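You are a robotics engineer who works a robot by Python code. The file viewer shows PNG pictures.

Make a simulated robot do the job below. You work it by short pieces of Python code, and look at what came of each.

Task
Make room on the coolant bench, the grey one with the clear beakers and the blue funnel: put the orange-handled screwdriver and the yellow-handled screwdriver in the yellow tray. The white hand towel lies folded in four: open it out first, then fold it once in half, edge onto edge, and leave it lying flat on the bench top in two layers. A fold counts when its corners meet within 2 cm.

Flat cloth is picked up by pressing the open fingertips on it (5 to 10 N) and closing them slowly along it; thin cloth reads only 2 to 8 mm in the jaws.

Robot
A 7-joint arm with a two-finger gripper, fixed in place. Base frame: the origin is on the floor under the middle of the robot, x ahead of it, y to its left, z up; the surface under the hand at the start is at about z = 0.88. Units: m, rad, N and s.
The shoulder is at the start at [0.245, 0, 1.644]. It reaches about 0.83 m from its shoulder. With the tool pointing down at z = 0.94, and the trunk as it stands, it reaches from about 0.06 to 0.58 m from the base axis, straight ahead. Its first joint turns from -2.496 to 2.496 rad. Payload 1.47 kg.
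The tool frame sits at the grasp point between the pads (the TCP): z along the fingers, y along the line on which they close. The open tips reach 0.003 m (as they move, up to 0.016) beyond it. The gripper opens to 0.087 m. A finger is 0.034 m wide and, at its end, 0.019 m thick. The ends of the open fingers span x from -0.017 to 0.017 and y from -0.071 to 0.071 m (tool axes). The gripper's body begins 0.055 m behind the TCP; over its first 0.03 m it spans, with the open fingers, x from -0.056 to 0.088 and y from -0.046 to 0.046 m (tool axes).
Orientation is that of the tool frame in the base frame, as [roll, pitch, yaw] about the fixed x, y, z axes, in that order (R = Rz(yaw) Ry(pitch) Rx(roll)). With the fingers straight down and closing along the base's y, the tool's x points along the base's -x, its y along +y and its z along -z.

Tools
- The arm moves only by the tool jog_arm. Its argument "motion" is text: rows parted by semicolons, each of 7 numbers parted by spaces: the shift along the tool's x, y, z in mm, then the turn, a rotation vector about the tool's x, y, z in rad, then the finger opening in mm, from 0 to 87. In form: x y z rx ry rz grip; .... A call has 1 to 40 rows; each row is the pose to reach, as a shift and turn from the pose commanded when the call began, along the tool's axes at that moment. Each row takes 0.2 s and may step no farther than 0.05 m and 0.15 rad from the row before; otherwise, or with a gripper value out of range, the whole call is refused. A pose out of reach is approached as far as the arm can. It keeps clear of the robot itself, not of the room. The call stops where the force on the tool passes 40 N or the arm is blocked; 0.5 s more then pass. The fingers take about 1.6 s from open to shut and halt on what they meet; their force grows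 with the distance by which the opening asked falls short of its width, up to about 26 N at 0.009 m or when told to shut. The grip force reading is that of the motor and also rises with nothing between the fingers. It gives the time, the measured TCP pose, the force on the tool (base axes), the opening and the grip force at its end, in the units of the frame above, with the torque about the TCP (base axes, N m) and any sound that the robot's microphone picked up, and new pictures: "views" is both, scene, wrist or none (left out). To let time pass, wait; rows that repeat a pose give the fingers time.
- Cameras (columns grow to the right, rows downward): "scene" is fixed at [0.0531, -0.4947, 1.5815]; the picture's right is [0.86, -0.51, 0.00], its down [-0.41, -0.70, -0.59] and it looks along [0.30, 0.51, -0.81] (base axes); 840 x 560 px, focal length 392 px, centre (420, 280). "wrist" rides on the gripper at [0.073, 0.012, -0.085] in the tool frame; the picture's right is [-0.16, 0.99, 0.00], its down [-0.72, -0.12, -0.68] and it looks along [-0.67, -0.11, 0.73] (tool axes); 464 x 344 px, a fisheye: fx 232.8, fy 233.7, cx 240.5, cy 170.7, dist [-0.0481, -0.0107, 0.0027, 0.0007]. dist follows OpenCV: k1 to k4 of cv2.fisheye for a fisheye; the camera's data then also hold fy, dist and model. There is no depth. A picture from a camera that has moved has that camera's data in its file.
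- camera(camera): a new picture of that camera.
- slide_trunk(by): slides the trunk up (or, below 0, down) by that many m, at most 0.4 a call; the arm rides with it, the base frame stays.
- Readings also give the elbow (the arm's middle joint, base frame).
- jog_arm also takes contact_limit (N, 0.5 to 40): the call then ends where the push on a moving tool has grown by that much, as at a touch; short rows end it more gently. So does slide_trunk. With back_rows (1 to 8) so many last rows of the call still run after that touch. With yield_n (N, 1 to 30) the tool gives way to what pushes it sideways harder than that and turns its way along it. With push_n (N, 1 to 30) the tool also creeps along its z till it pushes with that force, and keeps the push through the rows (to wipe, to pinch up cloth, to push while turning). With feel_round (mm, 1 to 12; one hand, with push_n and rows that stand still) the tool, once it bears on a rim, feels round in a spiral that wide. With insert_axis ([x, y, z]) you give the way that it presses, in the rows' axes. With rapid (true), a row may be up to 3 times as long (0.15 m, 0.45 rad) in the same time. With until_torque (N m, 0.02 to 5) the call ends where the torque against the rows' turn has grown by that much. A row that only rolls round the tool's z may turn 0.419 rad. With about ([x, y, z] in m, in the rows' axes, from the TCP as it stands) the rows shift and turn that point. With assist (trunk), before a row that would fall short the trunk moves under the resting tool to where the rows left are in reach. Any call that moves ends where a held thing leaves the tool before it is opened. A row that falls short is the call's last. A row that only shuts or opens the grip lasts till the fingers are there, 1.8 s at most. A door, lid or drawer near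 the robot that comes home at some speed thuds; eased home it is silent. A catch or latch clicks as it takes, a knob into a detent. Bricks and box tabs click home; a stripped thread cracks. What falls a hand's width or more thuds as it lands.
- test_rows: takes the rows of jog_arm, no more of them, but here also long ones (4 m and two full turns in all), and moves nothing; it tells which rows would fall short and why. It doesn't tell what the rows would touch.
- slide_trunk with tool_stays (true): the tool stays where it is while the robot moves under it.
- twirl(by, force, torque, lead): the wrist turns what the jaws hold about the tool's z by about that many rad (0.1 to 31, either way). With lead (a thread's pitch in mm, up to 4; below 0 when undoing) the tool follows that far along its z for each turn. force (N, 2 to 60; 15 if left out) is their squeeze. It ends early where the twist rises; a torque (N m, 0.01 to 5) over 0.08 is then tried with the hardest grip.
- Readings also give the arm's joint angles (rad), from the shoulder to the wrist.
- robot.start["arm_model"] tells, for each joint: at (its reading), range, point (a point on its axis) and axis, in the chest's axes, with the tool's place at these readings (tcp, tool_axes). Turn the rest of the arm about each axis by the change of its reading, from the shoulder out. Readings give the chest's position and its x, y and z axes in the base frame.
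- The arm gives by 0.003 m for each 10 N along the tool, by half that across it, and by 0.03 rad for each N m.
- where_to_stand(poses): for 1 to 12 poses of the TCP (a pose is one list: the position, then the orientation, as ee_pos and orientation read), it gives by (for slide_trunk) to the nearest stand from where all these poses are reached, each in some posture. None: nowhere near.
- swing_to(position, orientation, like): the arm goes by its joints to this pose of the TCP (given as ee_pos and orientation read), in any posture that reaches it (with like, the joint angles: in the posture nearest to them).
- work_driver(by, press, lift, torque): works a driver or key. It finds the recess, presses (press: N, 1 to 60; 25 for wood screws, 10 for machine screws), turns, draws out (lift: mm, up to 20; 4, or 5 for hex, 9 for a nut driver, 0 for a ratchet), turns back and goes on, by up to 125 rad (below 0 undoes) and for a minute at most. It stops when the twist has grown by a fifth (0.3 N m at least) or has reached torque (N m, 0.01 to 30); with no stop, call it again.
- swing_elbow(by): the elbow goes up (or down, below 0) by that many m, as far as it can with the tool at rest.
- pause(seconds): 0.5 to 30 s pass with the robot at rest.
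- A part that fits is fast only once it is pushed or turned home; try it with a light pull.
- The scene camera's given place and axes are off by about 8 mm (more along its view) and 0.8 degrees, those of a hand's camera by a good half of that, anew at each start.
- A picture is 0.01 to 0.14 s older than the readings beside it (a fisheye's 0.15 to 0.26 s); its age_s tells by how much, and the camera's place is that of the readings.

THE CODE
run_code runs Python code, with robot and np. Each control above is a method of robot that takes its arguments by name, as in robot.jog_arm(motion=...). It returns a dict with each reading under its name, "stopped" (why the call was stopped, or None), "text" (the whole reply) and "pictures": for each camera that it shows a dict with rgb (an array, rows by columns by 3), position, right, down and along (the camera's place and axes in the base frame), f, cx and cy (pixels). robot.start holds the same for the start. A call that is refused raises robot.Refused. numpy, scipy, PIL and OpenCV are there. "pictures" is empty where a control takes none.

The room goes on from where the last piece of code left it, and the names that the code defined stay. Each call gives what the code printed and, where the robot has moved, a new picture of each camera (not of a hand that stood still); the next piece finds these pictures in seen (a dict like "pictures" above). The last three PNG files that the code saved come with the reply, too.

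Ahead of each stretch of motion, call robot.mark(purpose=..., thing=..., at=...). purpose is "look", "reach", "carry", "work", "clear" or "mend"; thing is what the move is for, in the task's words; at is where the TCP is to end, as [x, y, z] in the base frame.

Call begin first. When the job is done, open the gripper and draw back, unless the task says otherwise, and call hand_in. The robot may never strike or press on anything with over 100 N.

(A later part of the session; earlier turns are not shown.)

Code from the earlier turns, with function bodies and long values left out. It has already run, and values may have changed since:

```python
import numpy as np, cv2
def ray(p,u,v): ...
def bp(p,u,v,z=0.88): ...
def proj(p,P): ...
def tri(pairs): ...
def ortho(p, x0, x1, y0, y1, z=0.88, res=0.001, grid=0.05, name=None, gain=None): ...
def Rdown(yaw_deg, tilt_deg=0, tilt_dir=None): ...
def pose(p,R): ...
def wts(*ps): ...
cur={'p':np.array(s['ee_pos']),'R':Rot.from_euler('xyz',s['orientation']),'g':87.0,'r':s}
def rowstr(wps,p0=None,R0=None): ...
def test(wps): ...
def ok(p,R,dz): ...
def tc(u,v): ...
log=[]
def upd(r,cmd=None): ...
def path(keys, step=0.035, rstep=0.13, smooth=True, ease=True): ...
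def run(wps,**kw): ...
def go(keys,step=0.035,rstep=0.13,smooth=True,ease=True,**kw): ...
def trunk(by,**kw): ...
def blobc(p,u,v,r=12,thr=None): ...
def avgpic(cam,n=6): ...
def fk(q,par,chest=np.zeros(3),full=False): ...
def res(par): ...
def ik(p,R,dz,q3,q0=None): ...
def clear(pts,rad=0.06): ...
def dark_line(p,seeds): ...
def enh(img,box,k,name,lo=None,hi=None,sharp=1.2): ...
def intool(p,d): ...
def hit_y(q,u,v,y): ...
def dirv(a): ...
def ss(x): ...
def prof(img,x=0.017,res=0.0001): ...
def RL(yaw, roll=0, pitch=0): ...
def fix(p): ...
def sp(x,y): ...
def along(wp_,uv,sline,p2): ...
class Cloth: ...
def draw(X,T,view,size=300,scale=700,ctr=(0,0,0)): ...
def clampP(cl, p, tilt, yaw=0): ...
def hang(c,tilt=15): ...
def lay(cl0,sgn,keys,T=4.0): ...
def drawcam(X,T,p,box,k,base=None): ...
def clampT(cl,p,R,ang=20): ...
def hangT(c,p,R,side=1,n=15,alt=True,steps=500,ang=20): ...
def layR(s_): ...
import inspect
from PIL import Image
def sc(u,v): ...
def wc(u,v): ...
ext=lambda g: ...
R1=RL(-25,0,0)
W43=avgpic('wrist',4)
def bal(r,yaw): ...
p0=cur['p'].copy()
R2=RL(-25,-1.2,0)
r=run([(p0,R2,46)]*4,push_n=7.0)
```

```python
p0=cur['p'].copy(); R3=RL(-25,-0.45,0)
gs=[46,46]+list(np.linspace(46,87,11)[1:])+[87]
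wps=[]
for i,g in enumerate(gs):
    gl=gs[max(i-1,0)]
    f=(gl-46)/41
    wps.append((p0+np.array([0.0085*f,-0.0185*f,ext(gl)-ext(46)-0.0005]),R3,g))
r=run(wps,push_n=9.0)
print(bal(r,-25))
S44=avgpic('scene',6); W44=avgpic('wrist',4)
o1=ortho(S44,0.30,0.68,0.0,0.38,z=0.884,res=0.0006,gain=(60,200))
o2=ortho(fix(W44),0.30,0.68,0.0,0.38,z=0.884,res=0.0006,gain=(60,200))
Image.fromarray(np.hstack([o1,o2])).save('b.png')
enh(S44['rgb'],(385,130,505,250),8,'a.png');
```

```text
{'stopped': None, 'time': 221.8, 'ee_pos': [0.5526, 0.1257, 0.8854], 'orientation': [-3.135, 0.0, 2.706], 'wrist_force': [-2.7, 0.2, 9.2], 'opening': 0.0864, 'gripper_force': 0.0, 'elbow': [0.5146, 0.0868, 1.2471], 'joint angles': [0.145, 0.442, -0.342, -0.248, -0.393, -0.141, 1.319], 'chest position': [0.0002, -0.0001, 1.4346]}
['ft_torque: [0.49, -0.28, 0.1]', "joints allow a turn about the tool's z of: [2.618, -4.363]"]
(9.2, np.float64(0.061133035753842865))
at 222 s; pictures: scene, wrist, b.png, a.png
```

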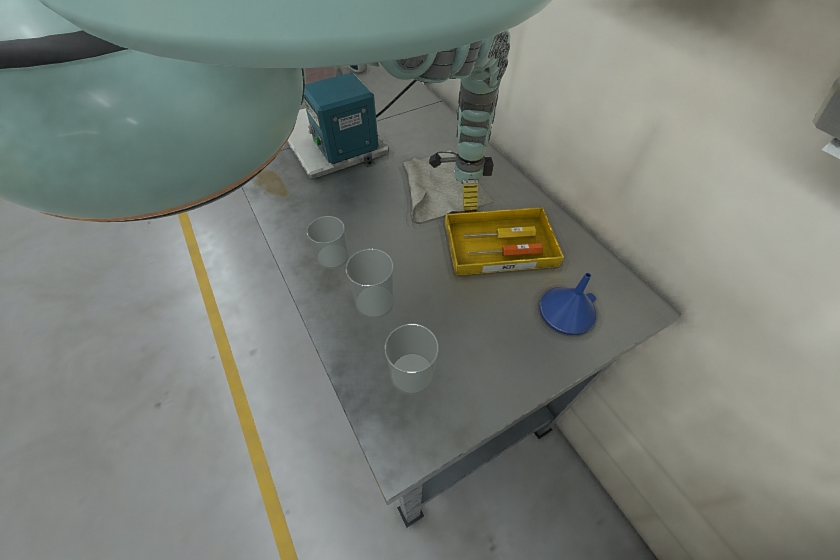

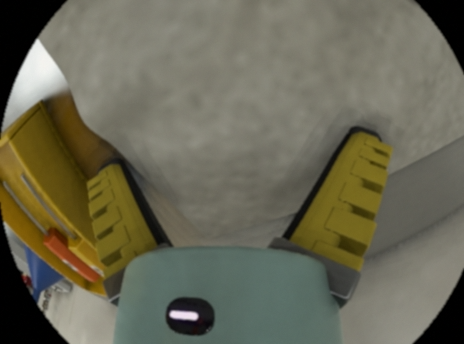

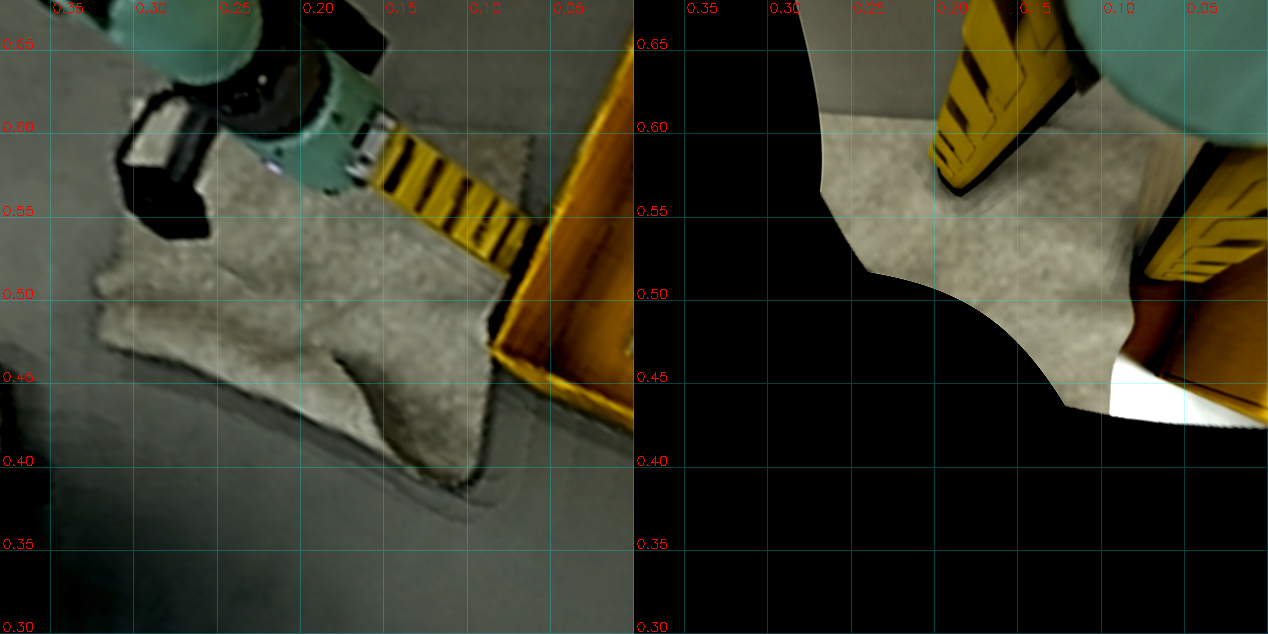

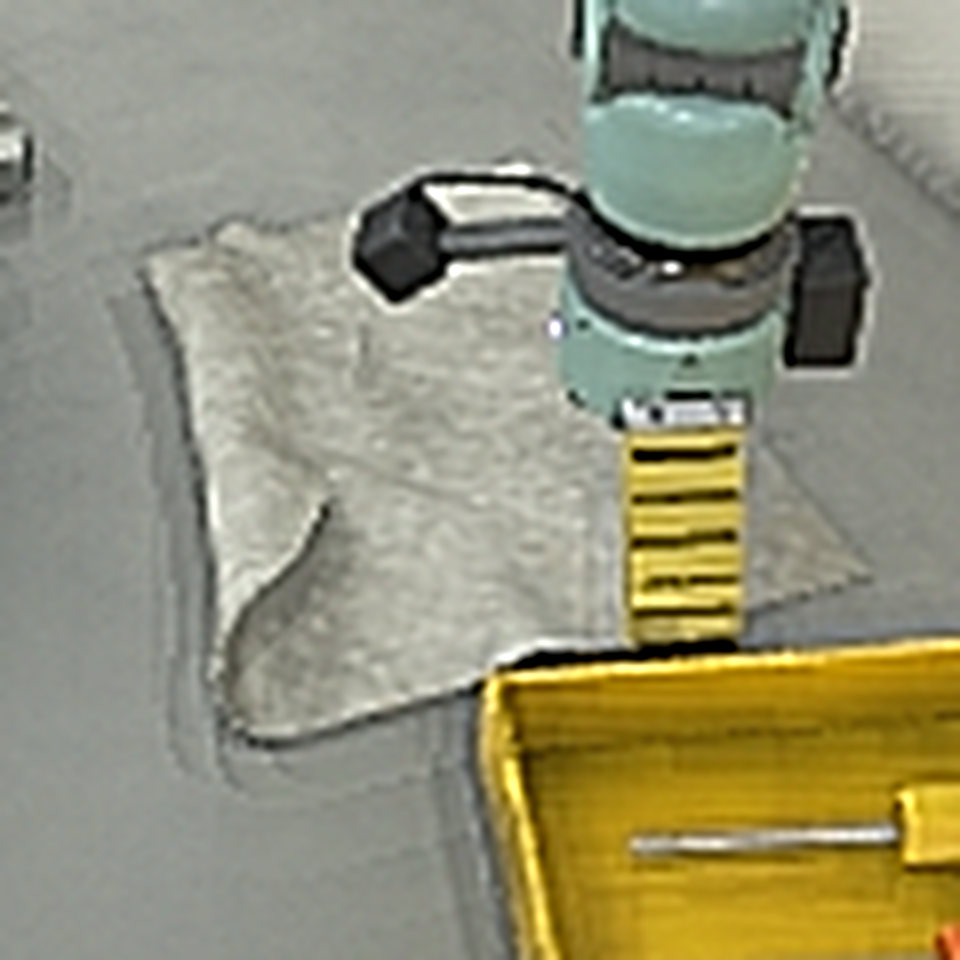

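```python
robot.mark(purpose='reach',thing='white hand towel',at=[0.51,0.245,0.975])
p0=cur['p'].copy()
keys=[(p0+[0,0.002,0.03],RL(-25,0,0),87),([0.54,0.17,0.965],RL(10,0,-3),50),([0.51,0.245,0.975],RL(66,0,-12),8)]
wps=path(keys); print(test(wps))
r=run(wps)
S45=avgpic('scene',6); W45=avgpic('wrist',6)
o1=ortho(S45,0.32,0.68,0.02,0.38,z=0.884,res=0.0006,gain=(60,200))
o2=ortho(fix(W45),0.32,0.68,0.02,0.38,z=0.884,res=0.0006,gain=(60,200))
Image.fromarray(np.hstack([o1,o2])).save('b.png')
enh(S45['rgb'],(385,130,505,250),8,'a.png')
enh(W45['rgb'],(90,0,410,190),4,'c.png');
```

```text
every row is in reach
{'stopped': None, 'time': 225.4, 'ee_pos': [0.5109, 0.2442, 0.9708], 'orientation': [3.137, -0.219, -1.99], 'wrist_force': [0.0, 0.0, 0.3], 'opening': 0.0104, 'gripper_force': 5.4, 'elbow': [0.476, 0.179, 1.287], 'joint angles': [-0.019, 0.445, -0.489, -0.117, -0.241, -0.401, -0.035], 'chest position': [-0.0001, -0.0003, 1.4343]}
['ft_torque: [0.0, 0.02, 0.0]', "joints allow a turn about the tool's z of: [3.142, -2.967]"]
at 225 s; pictures: scene, wrist, b.png, a.png, c.png
```

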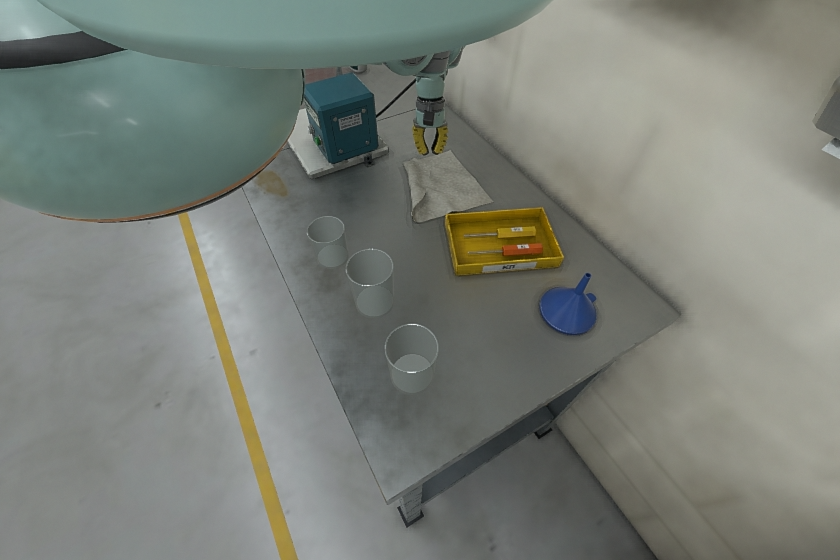

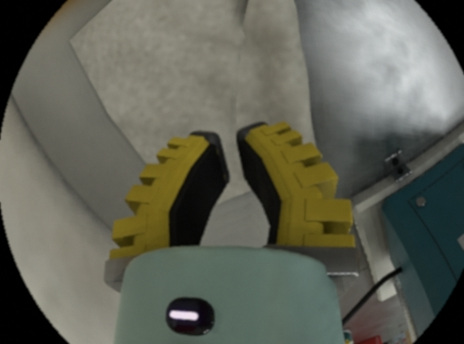

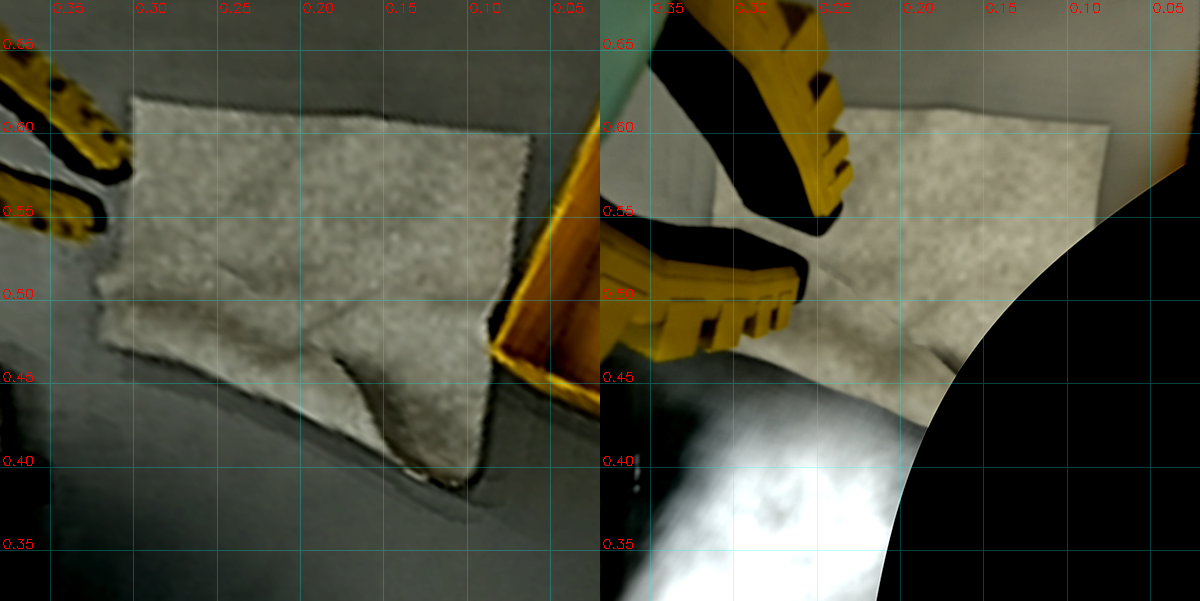

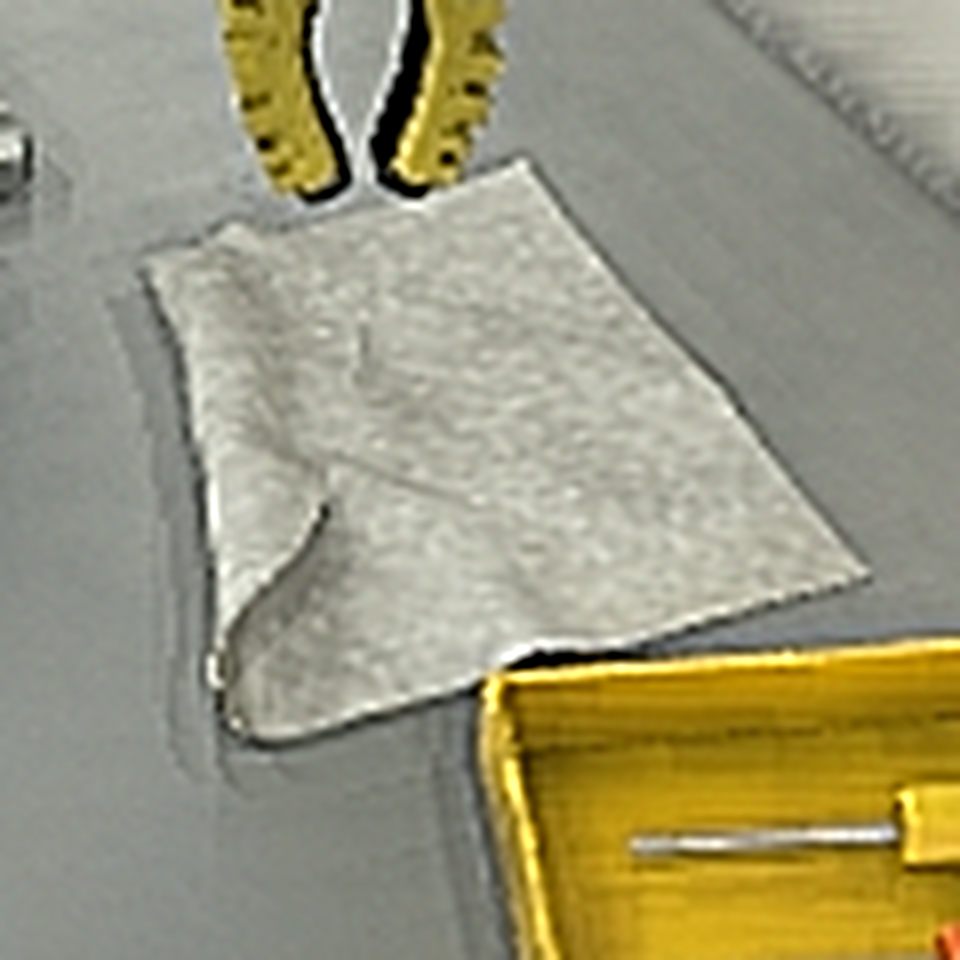

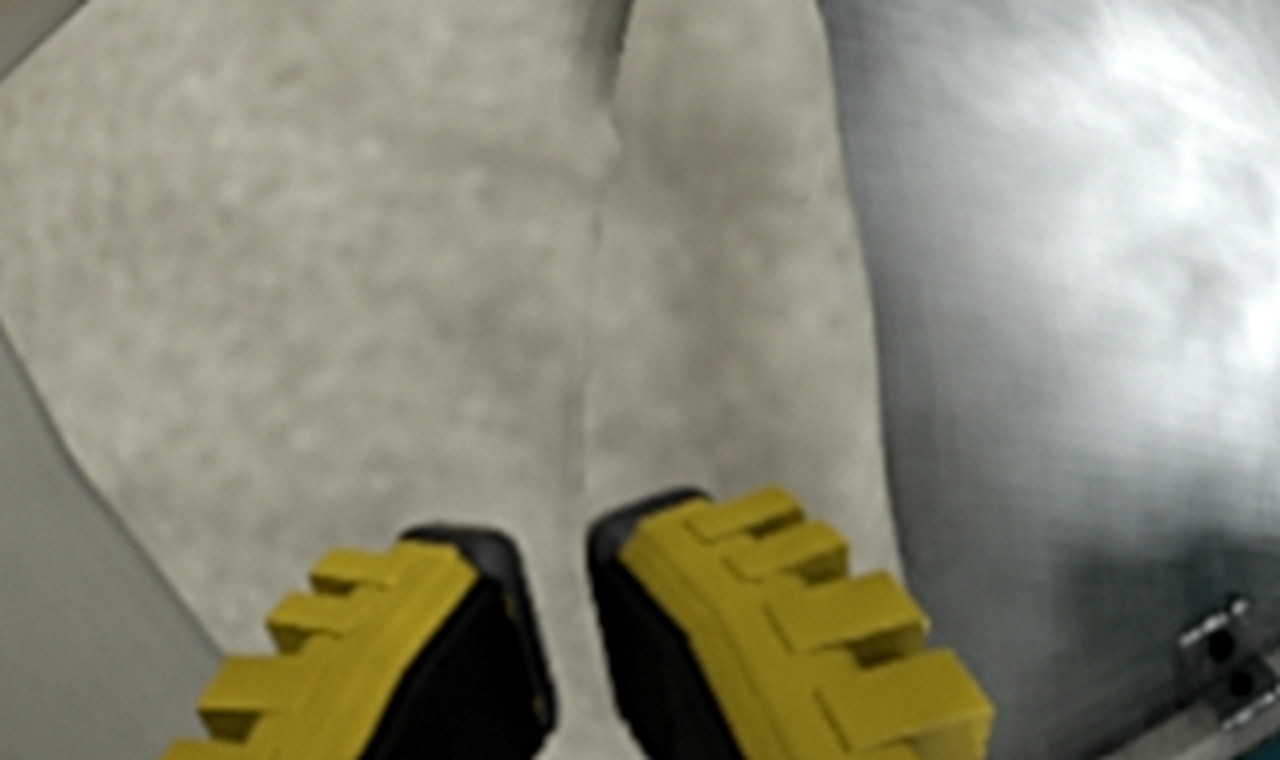

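```python
S45=avgpic('scene',14); W45=avgpic('wrist',14)
def og(p,*a,**k):
    o=ortho(p,*a,grid=None,**k).astype(np.float32).mean(2)
    return o
def ogrid(o,x0,x1,y0,y1,res,lo,hi,step=0.02):
    o=np.clip((o-lo)*255/(hi-lo),0,255).astype(np.uint8); o=np.dstack([o]*3).copy()
    for x in np.arange(np.ceil(x0/step)*step,x1,step):
        r=int(round((x1-x)/res)); cv2.line(o,(0,r),(12,r),(255,0,0),1); cv2.putText(o,'%.2f'%x,(14,r+4),0,0.45,(255,0,0),1)
        for y in np.arange(np.ceil(y0/step)*step,y1,step):
            c=int(round((y1-y)/res)); cv2.circle(o,(c,r),1,(0,255,255),-1)
    for y in np.arange(np.ceil(y0/step)*step,y1,step):
        c=int(round((y1-y)/res)); cv2.putText(o,'%.2f'%y,(c-16,12),0,0.45,(255,0,0),1)
    return o
b=(0.43,0.59,0.17,0.34); res=0.00027
outs=[]
for P in (S45,fix(W45)):
    o=og(P,*b,z=0.884,res=res); m=np.median(o[150:350,350:550]); outs.append(ogrid(o,*b,res,m-25,m+20))
Image.fromarray(np.hstack(outs)).save('b.png')
```

```text
at 225 s; pictures: b.png
```

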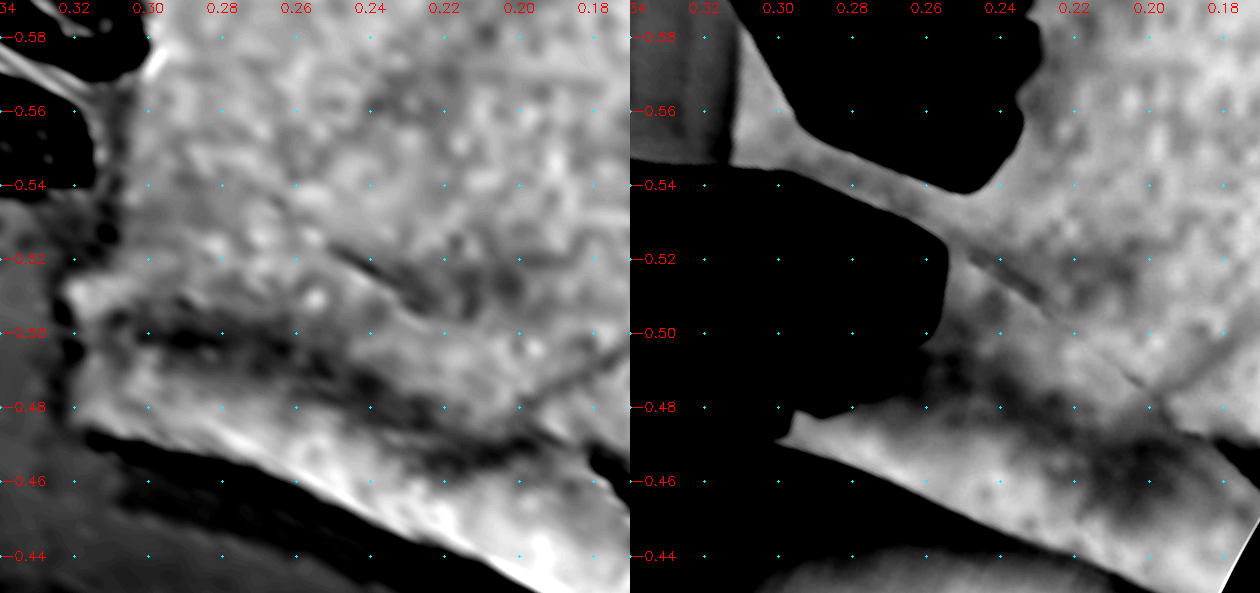

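```python
robot.mark(purpose='reach',thing='white hand towel',at=[0.532,0.254,0.899])
Y=70; R1=RL(Y,1.5,0)
r=go([([0.529,0.253,0.935],RL(Y,1,-3),5),([0.532,0.254,0.912],R1,5)],step=0.025)
r=run([(np.array([0.532,0.254,0.894]),R1,5)],contact_limit=4.0)
p0=cur['p'].copy()
r=run([(p0,R1,5)]*3,push_n=9.0)
print(bal(r,Y), r['ft_torque'])
W46=avgpic('wrist',6)
enh(W46['rgb'],(110,0,430,190),4,'c.png');
```

```text
{'stopped': None, 'time': 226.7, 'ee_pos': [0.5331, 0.2552, 0.9128], 'orientation': [3.114, -0.002, -1.927], 'wrist_force': [-1.1, -0.1, 0.1], 'opening': 0.0075, 'gripper_force': 5.2, 'elbow': [0.4801, 0.1563, 1.239], 'joint angles': [-0.051, 0.386, -0.384, -0.106, -0.339, -0.293, -0.218], 'chest position': [-0.0001, -0.0003, 1.4343]}
['ft_torque: [0.01, -0.01, -0.02]', "joints allow a turn about the tool's z of: [3.84, -2.793]"]
{'stopped': "stopped in row 1: the force on the tool changed by as much as was asked; the commanded pose now lies on the row's line, as far along as the tool got", 'time': 228.3, 'ee_pos': [0.5323, 0.2555, 0.8968], 'orientation': [3.112, -0.002, -1.927], 'wrist_force': [0.8, 0.4, 0.5], 'opening': 0.007, 'gripper_force': 5.6, 'elbow': [0.4717, 0.1577, 1.2202], 'joint angles': [-0.112, 0.347, -0.335, -0.065, -0.368, -0.312, -0.276], 'chest position': [-0.0001, -0.0003, 1.4343]}
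['ft_torque: [0.0, 0.03, 0.06]', "joints allow a turn about the tool's z of: [3.491, -2.618]", "stopped in row 1: the force on the tool changed by as much as was asked; the commanded pose now lies on the row's line, as far along as the tool got"]
{'stopped': None, 'time': 229.1, 'ee_pos': [0.5317, 0.256, 0.8957], 'orientation': [3.12, -0.001, -1.915], 'wrist_force': [-1.0, -0.8, 8.4], 'opening': 0.0072, 'gripper_force': 5.1, 'elbow': [0.4668, 0.154, 1.2198], 'joint angles': [-0.117, 0.347, -0.333, -0.066, -0.377, -0.307, -0.276], 'chest position': [0.0001, -0.0002, 1.4344]}
['mean force: [-1.38, -0.33, 6.79]', 'ft_torque: [0.02, 0.02, 0.03]', "joints allow a turn about the tool's z of: [3.491, -2.618]"]
(8.4, np.float64(0.0030516970574085167)) [0.02, 0.02, 0.03]
at 229 s; pictures: scene, wrist, c.png
```

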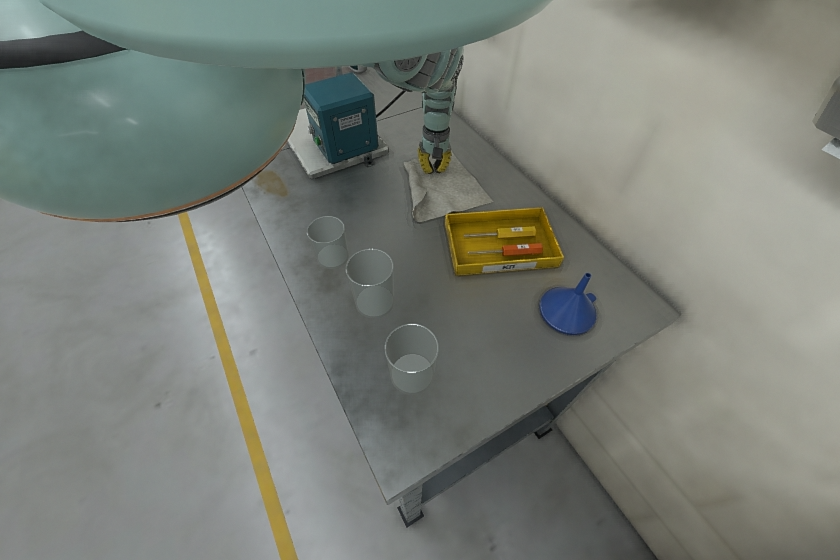

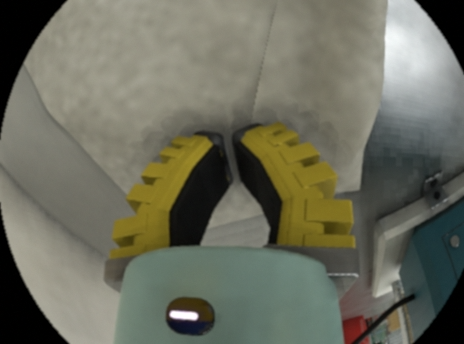

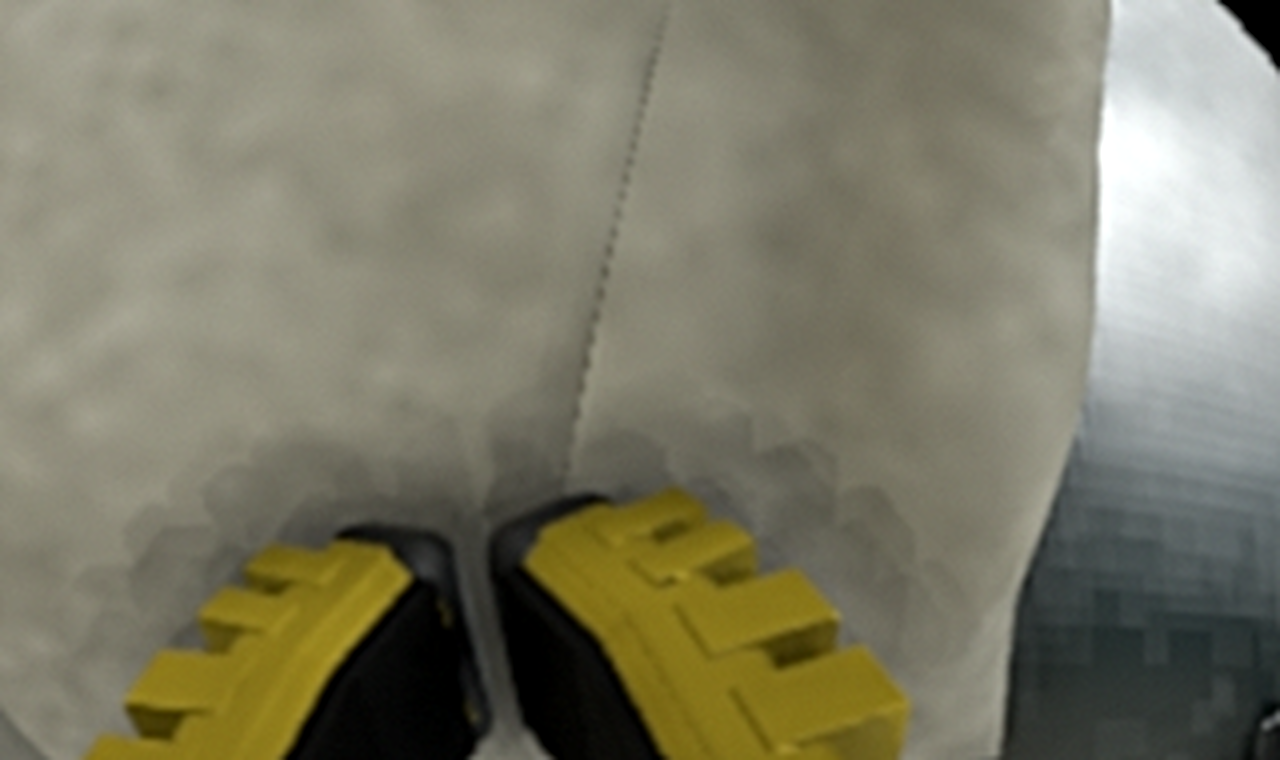

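```python
robot.mark(purpose='work',thing='white hand towel',at=[0.492,0.27,0.885])
def spread(g0,g1,Y,roll0,roll1,n,F=9.0,share=0.52,extra=(0,0,0)):
    p0=cur['p'].copy(); o=dirv(Y+90)
    gs=list(np.linspace(g0,g1,n+1)[1:])+[g1]; prev=[g0]+gs[:-1]
    wps=[]
    for g,gl in zip(gs,prev):
        f=(gl-g0)/(g1-g0)
        wps.append((p0+o*share*(gl-g0)/1000+np.array(extra)*f+[0,0,ext(gl)-ext(g0)],RL(Y,roll0+(roll1-roll0)*f,0),g))
    return run(wps,push_n=F)
r=spread(5,40,Y,1.1,0.55,6)
print(bal(r,Y), r['ft_torque'])
W47=avgpic('wrist',6); S47=avgpic('scene',5)
enh(W47['rgb'],(110,0,430,190),4,'c.png'); enh(S47['rgb'],(385,130,505,250),8,'a.png');
```

```text
{'stopped': None, 'time': 230.8, 'ee_pos': [0.5176, 0.2628, 0.897], 'orientation': [3.135, 0.005, -1.923], 'wrist_force': [1.7, -1.1, 9.2], 'opening': 0.0423, 'gripper_force': 2.8, 'elbow': [0.4648, 0.166, 1.2274], 'joint angles': [-0.105, 0.368, -0.368, -0.106, -0.408, -0.278, -0.152], 'chest position': [-0.001, -0.0005, 1.435]}
['ft_torque: [-0.02, -0.02, -0.04]', "joints allow a turn about the tool's z of: [3.491, -2.793]"]
(9.2, np.float64(-0.002786332095894733)) [-0.02, -0.02, -0.04]
at 231 s; pictures: scene, wrist, c.png, a.png
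```

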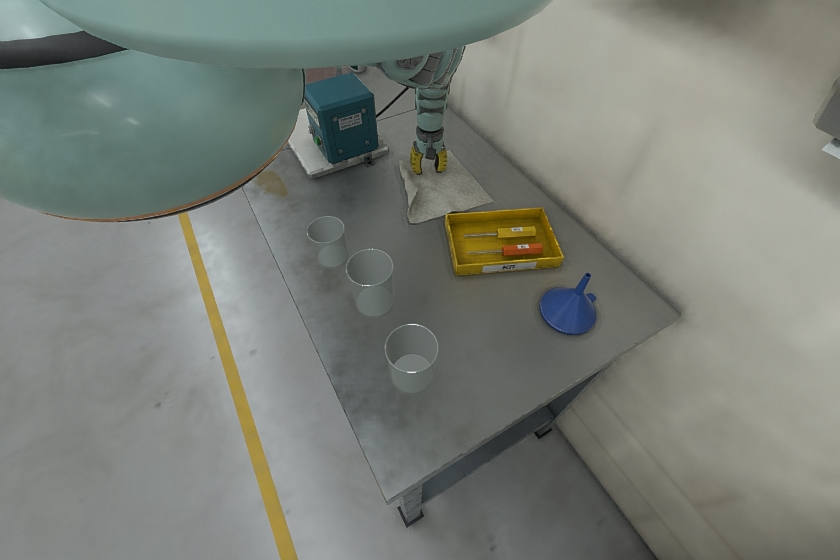

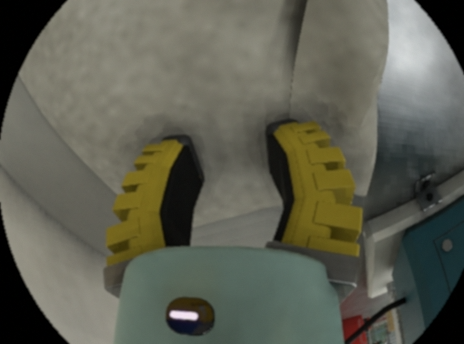

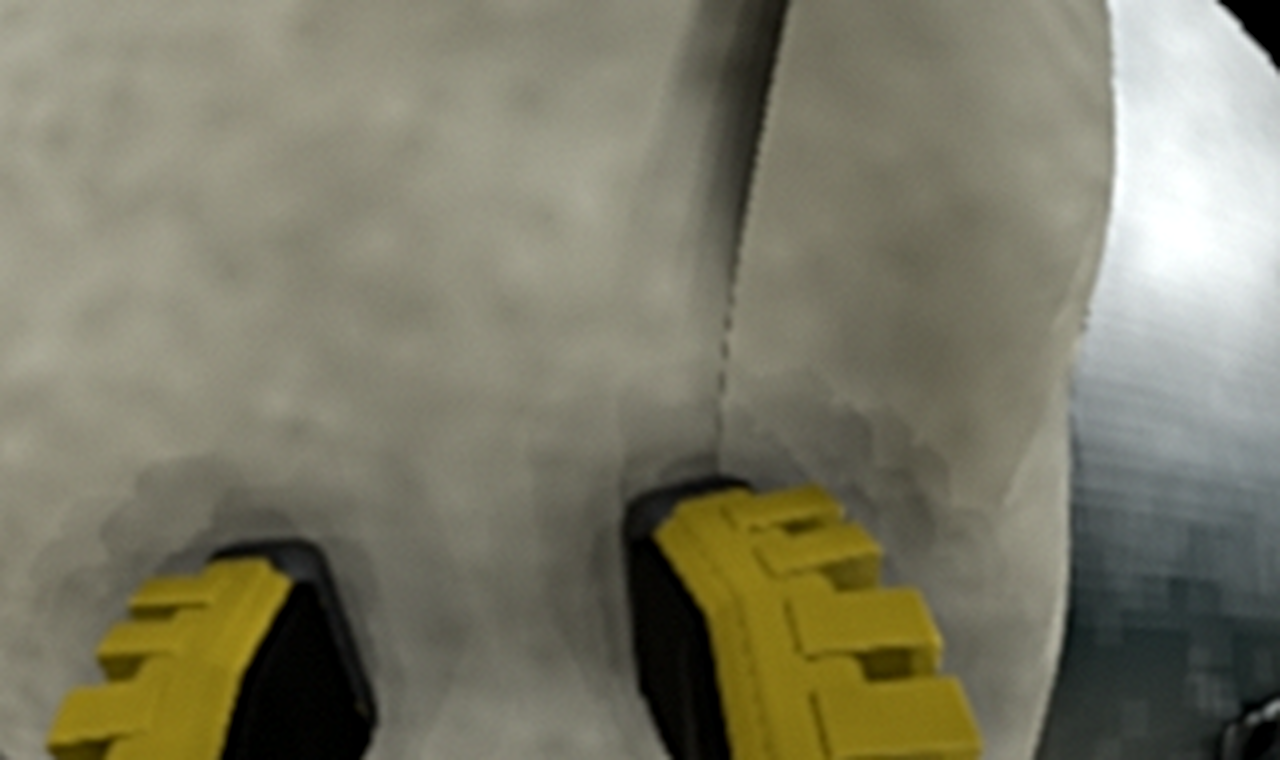

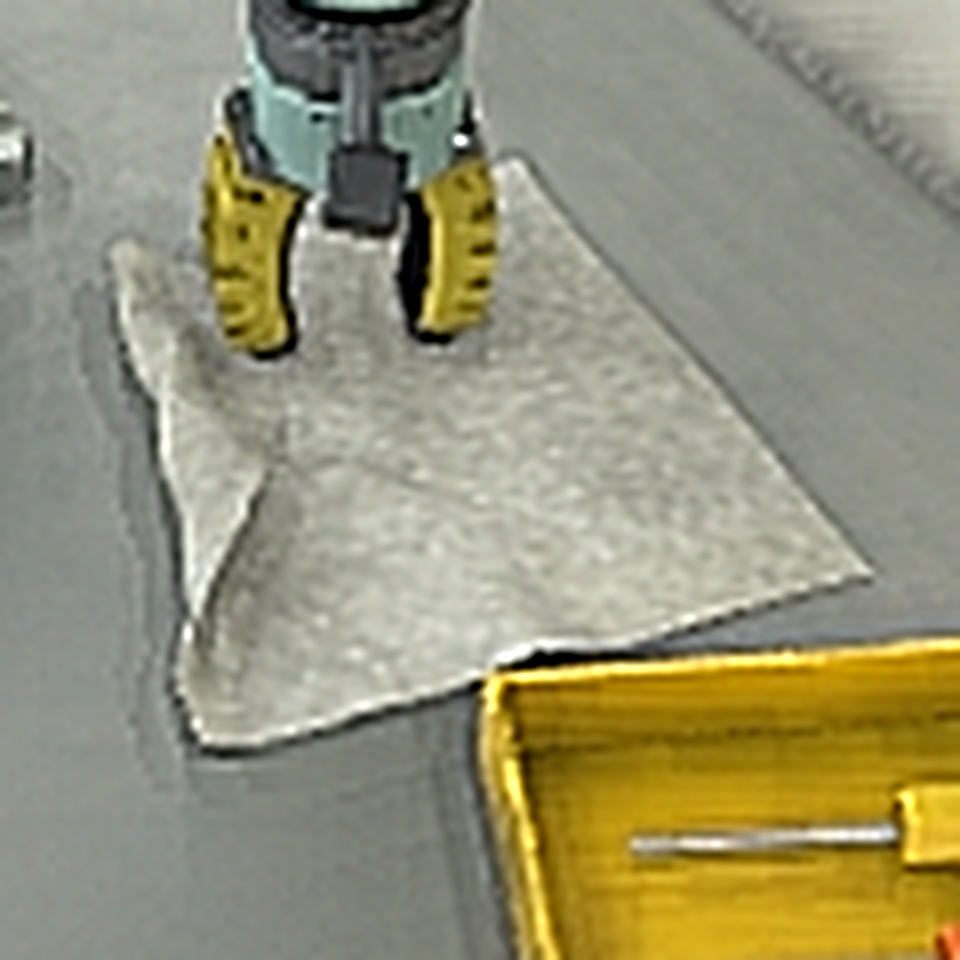

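```python
r=spread(40,87,Y,0.5,0.35,8)
print(bal(r,Y), r['ft_torque'])
W48=avgpic('wrist',6); S48=avgpic('scene',5)
enh(W48['rgb'],(140,0,460,220),4,'c.png'); enh(S48['rgb'],(375,130,495,250),8,'a.png');
```

```text
{'stopped': None, 'time': 233.0, 'ee_pos': [0.4938, 0.2696, 0.8854], 'orientation': [3.141, 0.0, -1.915], 'wrist_force': [0.2, -1.3, 10.5], 'opening': 0.0865, 'gripper_force': 0.0, 'elbow': [0.4512, 0.1743, 1.2172], 'joint angles': [-0.155, 0.351, -0.365, -0.105, -0.468, -0.271, -0.073], 'chest position': [-0.0011, -0.0005, 1.4353]}
['ft_torque: [-0.04, -0.06, -0.03]', "joints allow a turn about the tool's z of: [3.316, -2.793]"]
(10.5, np.float64(-0.0066726059981125)) [-0.04, -0.06, -0.03]
at 233 s; pictures: scene, wrist, c.png, a.png
```

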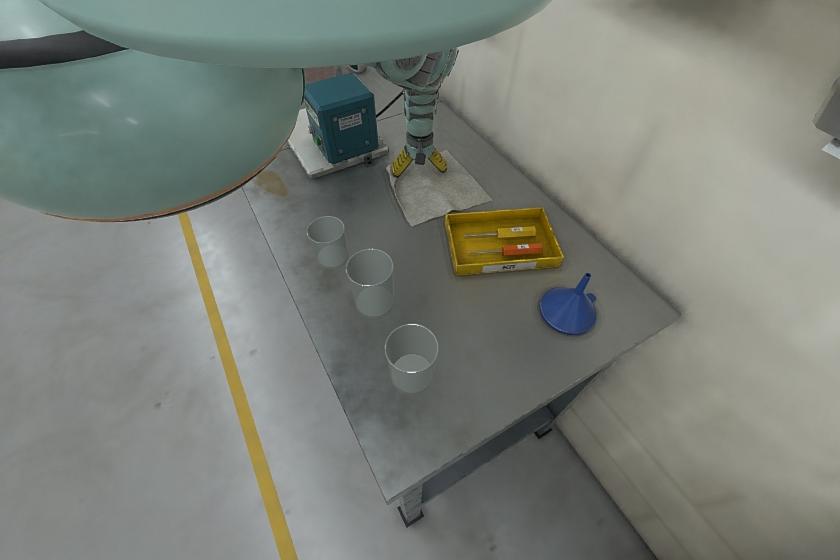

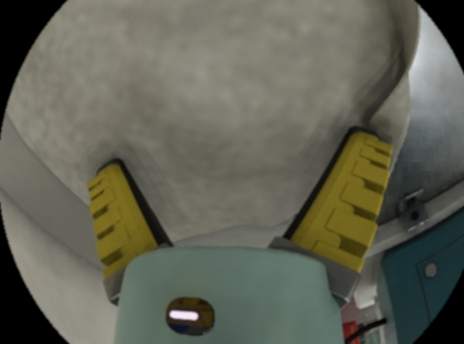

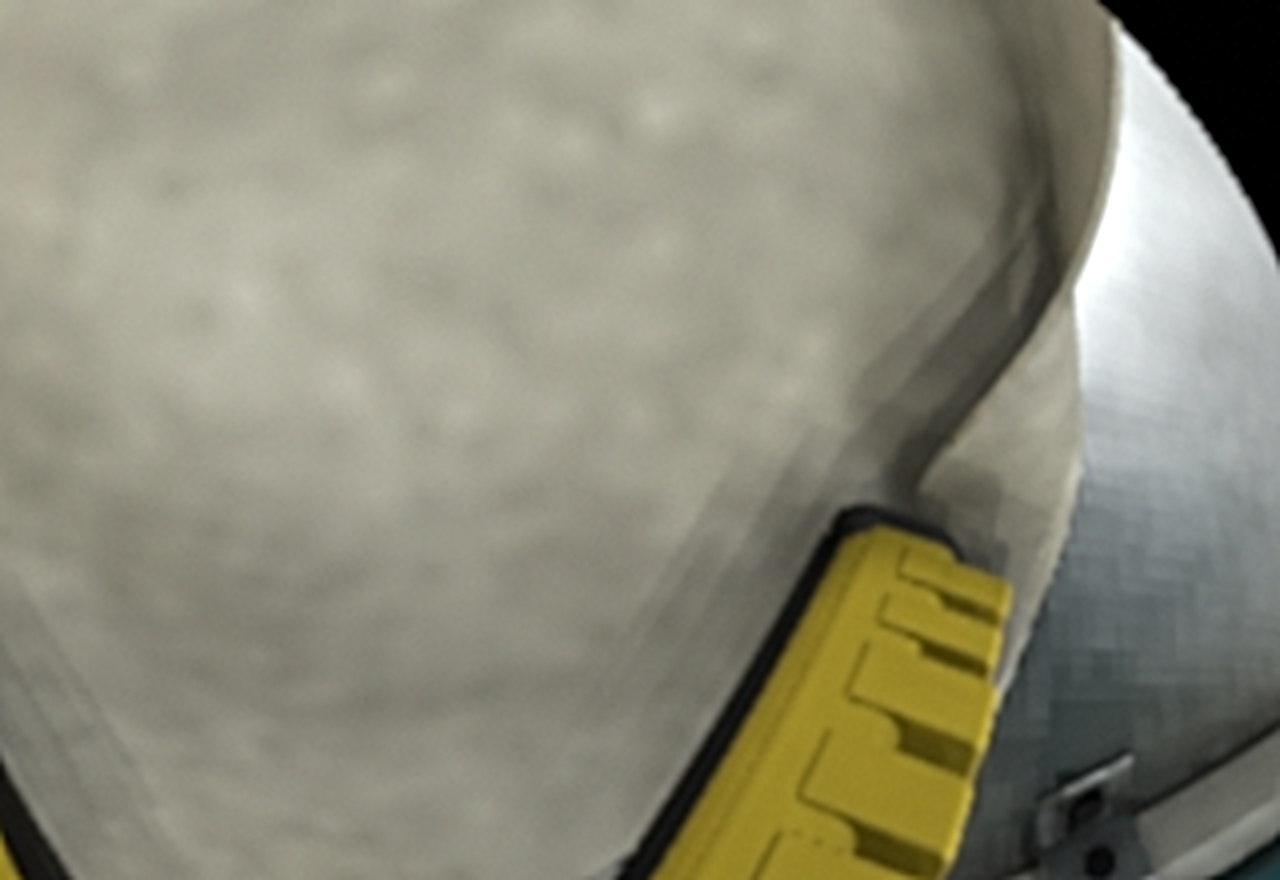

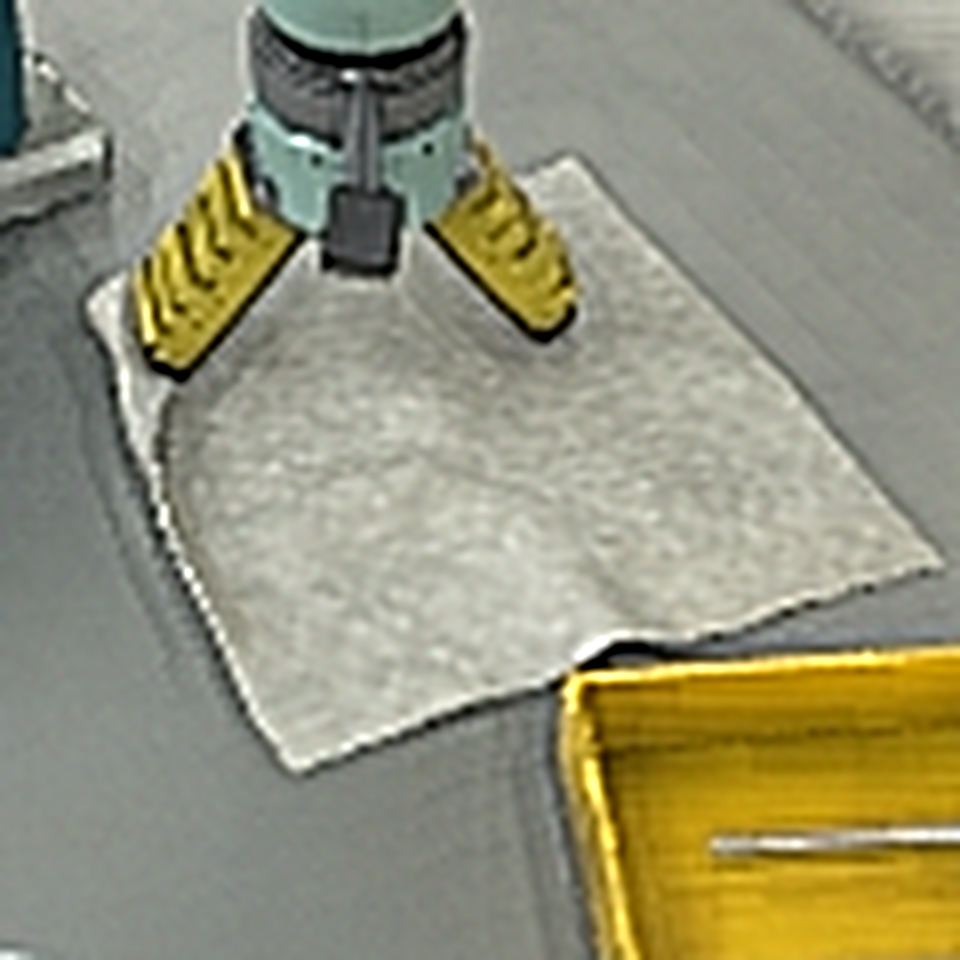

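```python
robot.mark(purpose='clear',thing='white hand towel',at=[0.49,0.265,0.975])
p0=cur['p'].copy()
r=run([(p0+[0,0,0.008],RL(Y,0,0),87),(p0+[0.002,0,0.04],RL(Y,0,0),87),(p0+[0,-0.002,0.075],RL(Y-2,0,-3),84),(p0+[-0.003,-0.005,0.09],RL(Y-4,0,-6),78)])
S49=avgpic('scene',8); W49=avgpic('wrist',6)
o1=ortho(S49,0.32,0.68,0.02,0.38,z=0.883,res=0.0006,gain=(60,200))
o2=ortho(fix(W49),0.32,0.68,0.02,0.38,z=0.883,res=0.0006,gain=(60,200))
Image.fromarray(np.hstack([o1,o2])).save('b.png')
enh(S49['rgb'],(375,130,505,250),8,'a.png');
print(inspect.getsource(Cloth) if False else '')
import dis
print([m for m in dir(Cloth) if not m.startswith('__')])
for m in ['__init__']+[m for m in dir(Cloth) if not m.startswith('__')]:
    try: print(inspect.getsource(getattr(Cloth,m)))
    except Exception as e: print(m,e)
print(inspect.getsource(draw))
```

```text
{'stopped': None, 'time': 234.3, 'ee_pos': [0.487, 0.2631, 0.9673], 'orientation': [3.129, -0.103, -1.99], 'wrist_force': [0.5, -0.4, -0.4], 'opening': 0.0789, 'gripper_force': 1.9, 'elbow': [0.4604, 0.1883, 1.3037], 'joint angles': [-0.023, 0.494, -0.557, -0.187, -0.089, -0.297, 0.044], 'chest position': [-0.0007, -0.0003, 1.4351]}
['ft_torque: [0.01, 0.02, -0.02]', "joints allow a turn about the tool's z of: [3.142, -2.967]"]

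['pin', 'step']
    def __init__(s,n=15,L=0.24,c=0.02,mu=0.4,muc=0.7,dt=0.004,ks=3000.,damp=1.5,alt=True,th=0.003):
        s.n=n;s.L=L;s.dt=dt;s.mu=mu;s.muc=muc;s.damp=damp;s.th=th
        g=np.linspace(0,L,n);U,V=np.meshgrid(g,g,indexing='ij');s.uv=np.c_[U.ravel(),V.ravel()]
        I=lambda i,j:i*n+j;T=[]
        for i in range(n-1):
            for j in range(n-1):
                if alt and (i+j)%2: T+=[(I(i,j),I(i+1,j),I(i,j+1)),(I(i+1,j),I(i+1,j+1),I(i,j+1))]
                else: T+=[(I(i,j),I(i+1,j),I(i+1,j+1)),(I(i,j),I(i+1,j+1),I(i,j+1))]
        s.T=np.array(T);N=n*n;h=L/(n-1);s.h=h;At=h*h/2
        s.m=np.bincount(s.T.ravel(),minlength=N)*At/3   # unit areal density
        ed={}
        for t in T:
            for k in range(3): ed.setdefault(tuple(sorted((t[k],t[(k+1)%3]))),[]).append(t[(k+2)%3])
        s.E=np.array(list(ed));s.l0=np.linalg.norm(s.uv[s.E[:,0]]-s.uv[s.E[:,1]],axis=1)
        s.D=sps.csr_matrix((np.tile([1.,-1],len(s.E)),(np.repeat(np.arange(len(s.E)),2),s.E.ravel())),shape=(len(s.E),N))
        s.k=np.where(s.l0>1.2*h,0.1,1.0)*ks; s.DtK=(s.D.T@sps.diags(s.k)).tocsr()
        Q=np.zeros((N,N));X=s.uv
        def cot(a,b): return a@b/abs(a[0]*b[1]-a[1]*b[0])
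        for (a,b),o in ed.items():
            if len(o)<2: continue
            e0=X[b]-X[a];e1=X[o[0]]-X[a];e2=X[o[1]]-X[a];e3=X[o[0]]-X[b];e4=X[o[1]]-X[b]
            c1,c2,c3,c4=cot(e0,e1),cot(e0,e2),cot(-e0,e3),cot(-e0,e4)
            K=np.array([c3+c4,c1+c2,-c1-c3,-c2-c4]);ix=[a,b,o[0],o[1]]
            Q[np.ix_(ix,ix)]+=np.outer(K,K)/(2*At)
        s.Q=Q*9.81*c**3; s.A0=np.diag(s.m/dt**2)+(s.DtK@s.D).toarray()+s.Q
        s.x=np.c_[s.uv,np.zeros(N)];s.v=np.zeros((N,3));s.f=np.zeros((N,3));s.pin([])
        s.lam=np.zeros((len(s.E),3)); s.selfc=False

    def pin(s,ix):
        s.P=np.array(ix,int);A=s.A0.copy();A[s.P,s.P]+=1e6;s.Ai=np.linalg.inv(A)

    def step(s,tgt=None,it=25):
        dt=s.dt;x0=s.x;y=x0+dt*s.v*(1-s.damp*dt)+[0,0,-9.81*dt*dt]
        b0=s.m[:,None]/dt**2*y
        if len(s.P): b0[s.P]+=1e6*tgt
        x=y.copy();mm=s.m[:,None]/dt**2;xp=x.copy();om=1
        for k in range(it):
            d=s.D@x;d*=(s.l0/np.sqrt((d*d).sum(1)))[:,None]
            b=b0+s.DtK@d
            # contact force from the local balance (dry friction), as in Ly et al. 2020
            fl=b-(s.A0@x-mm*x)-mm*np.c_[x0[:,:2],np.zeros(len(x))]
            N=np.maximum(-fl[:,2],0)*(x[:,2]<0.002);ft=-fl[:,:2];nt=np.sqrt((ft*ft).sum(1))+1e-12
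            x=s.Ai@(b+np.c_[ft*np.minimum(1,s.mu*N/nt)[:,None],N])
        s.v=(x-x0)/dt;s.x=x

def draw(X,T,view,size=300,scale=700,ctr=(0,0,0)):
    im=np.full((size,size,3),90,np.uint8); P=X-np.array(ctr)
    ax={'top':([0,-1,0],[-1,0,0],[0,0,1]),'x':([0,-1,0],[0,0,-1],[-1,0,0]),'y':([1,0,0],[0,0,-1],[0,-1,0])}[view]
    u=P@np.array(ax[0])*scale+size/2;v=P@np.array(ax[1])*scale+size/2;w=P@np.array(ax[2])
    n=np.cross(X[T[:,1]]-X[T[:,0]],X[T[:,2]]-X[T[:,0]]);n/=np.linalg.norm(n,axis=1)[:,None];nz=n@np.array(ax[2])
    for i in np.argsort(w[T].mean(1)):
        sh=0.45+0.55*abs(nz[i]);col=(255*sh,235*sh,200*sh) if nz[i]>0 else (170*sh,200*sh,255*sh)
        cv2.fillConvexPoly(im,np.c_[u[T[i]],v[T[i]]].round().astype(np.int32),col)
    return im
at 234 s; pictures: scene, wrist, b.png, a.png
```

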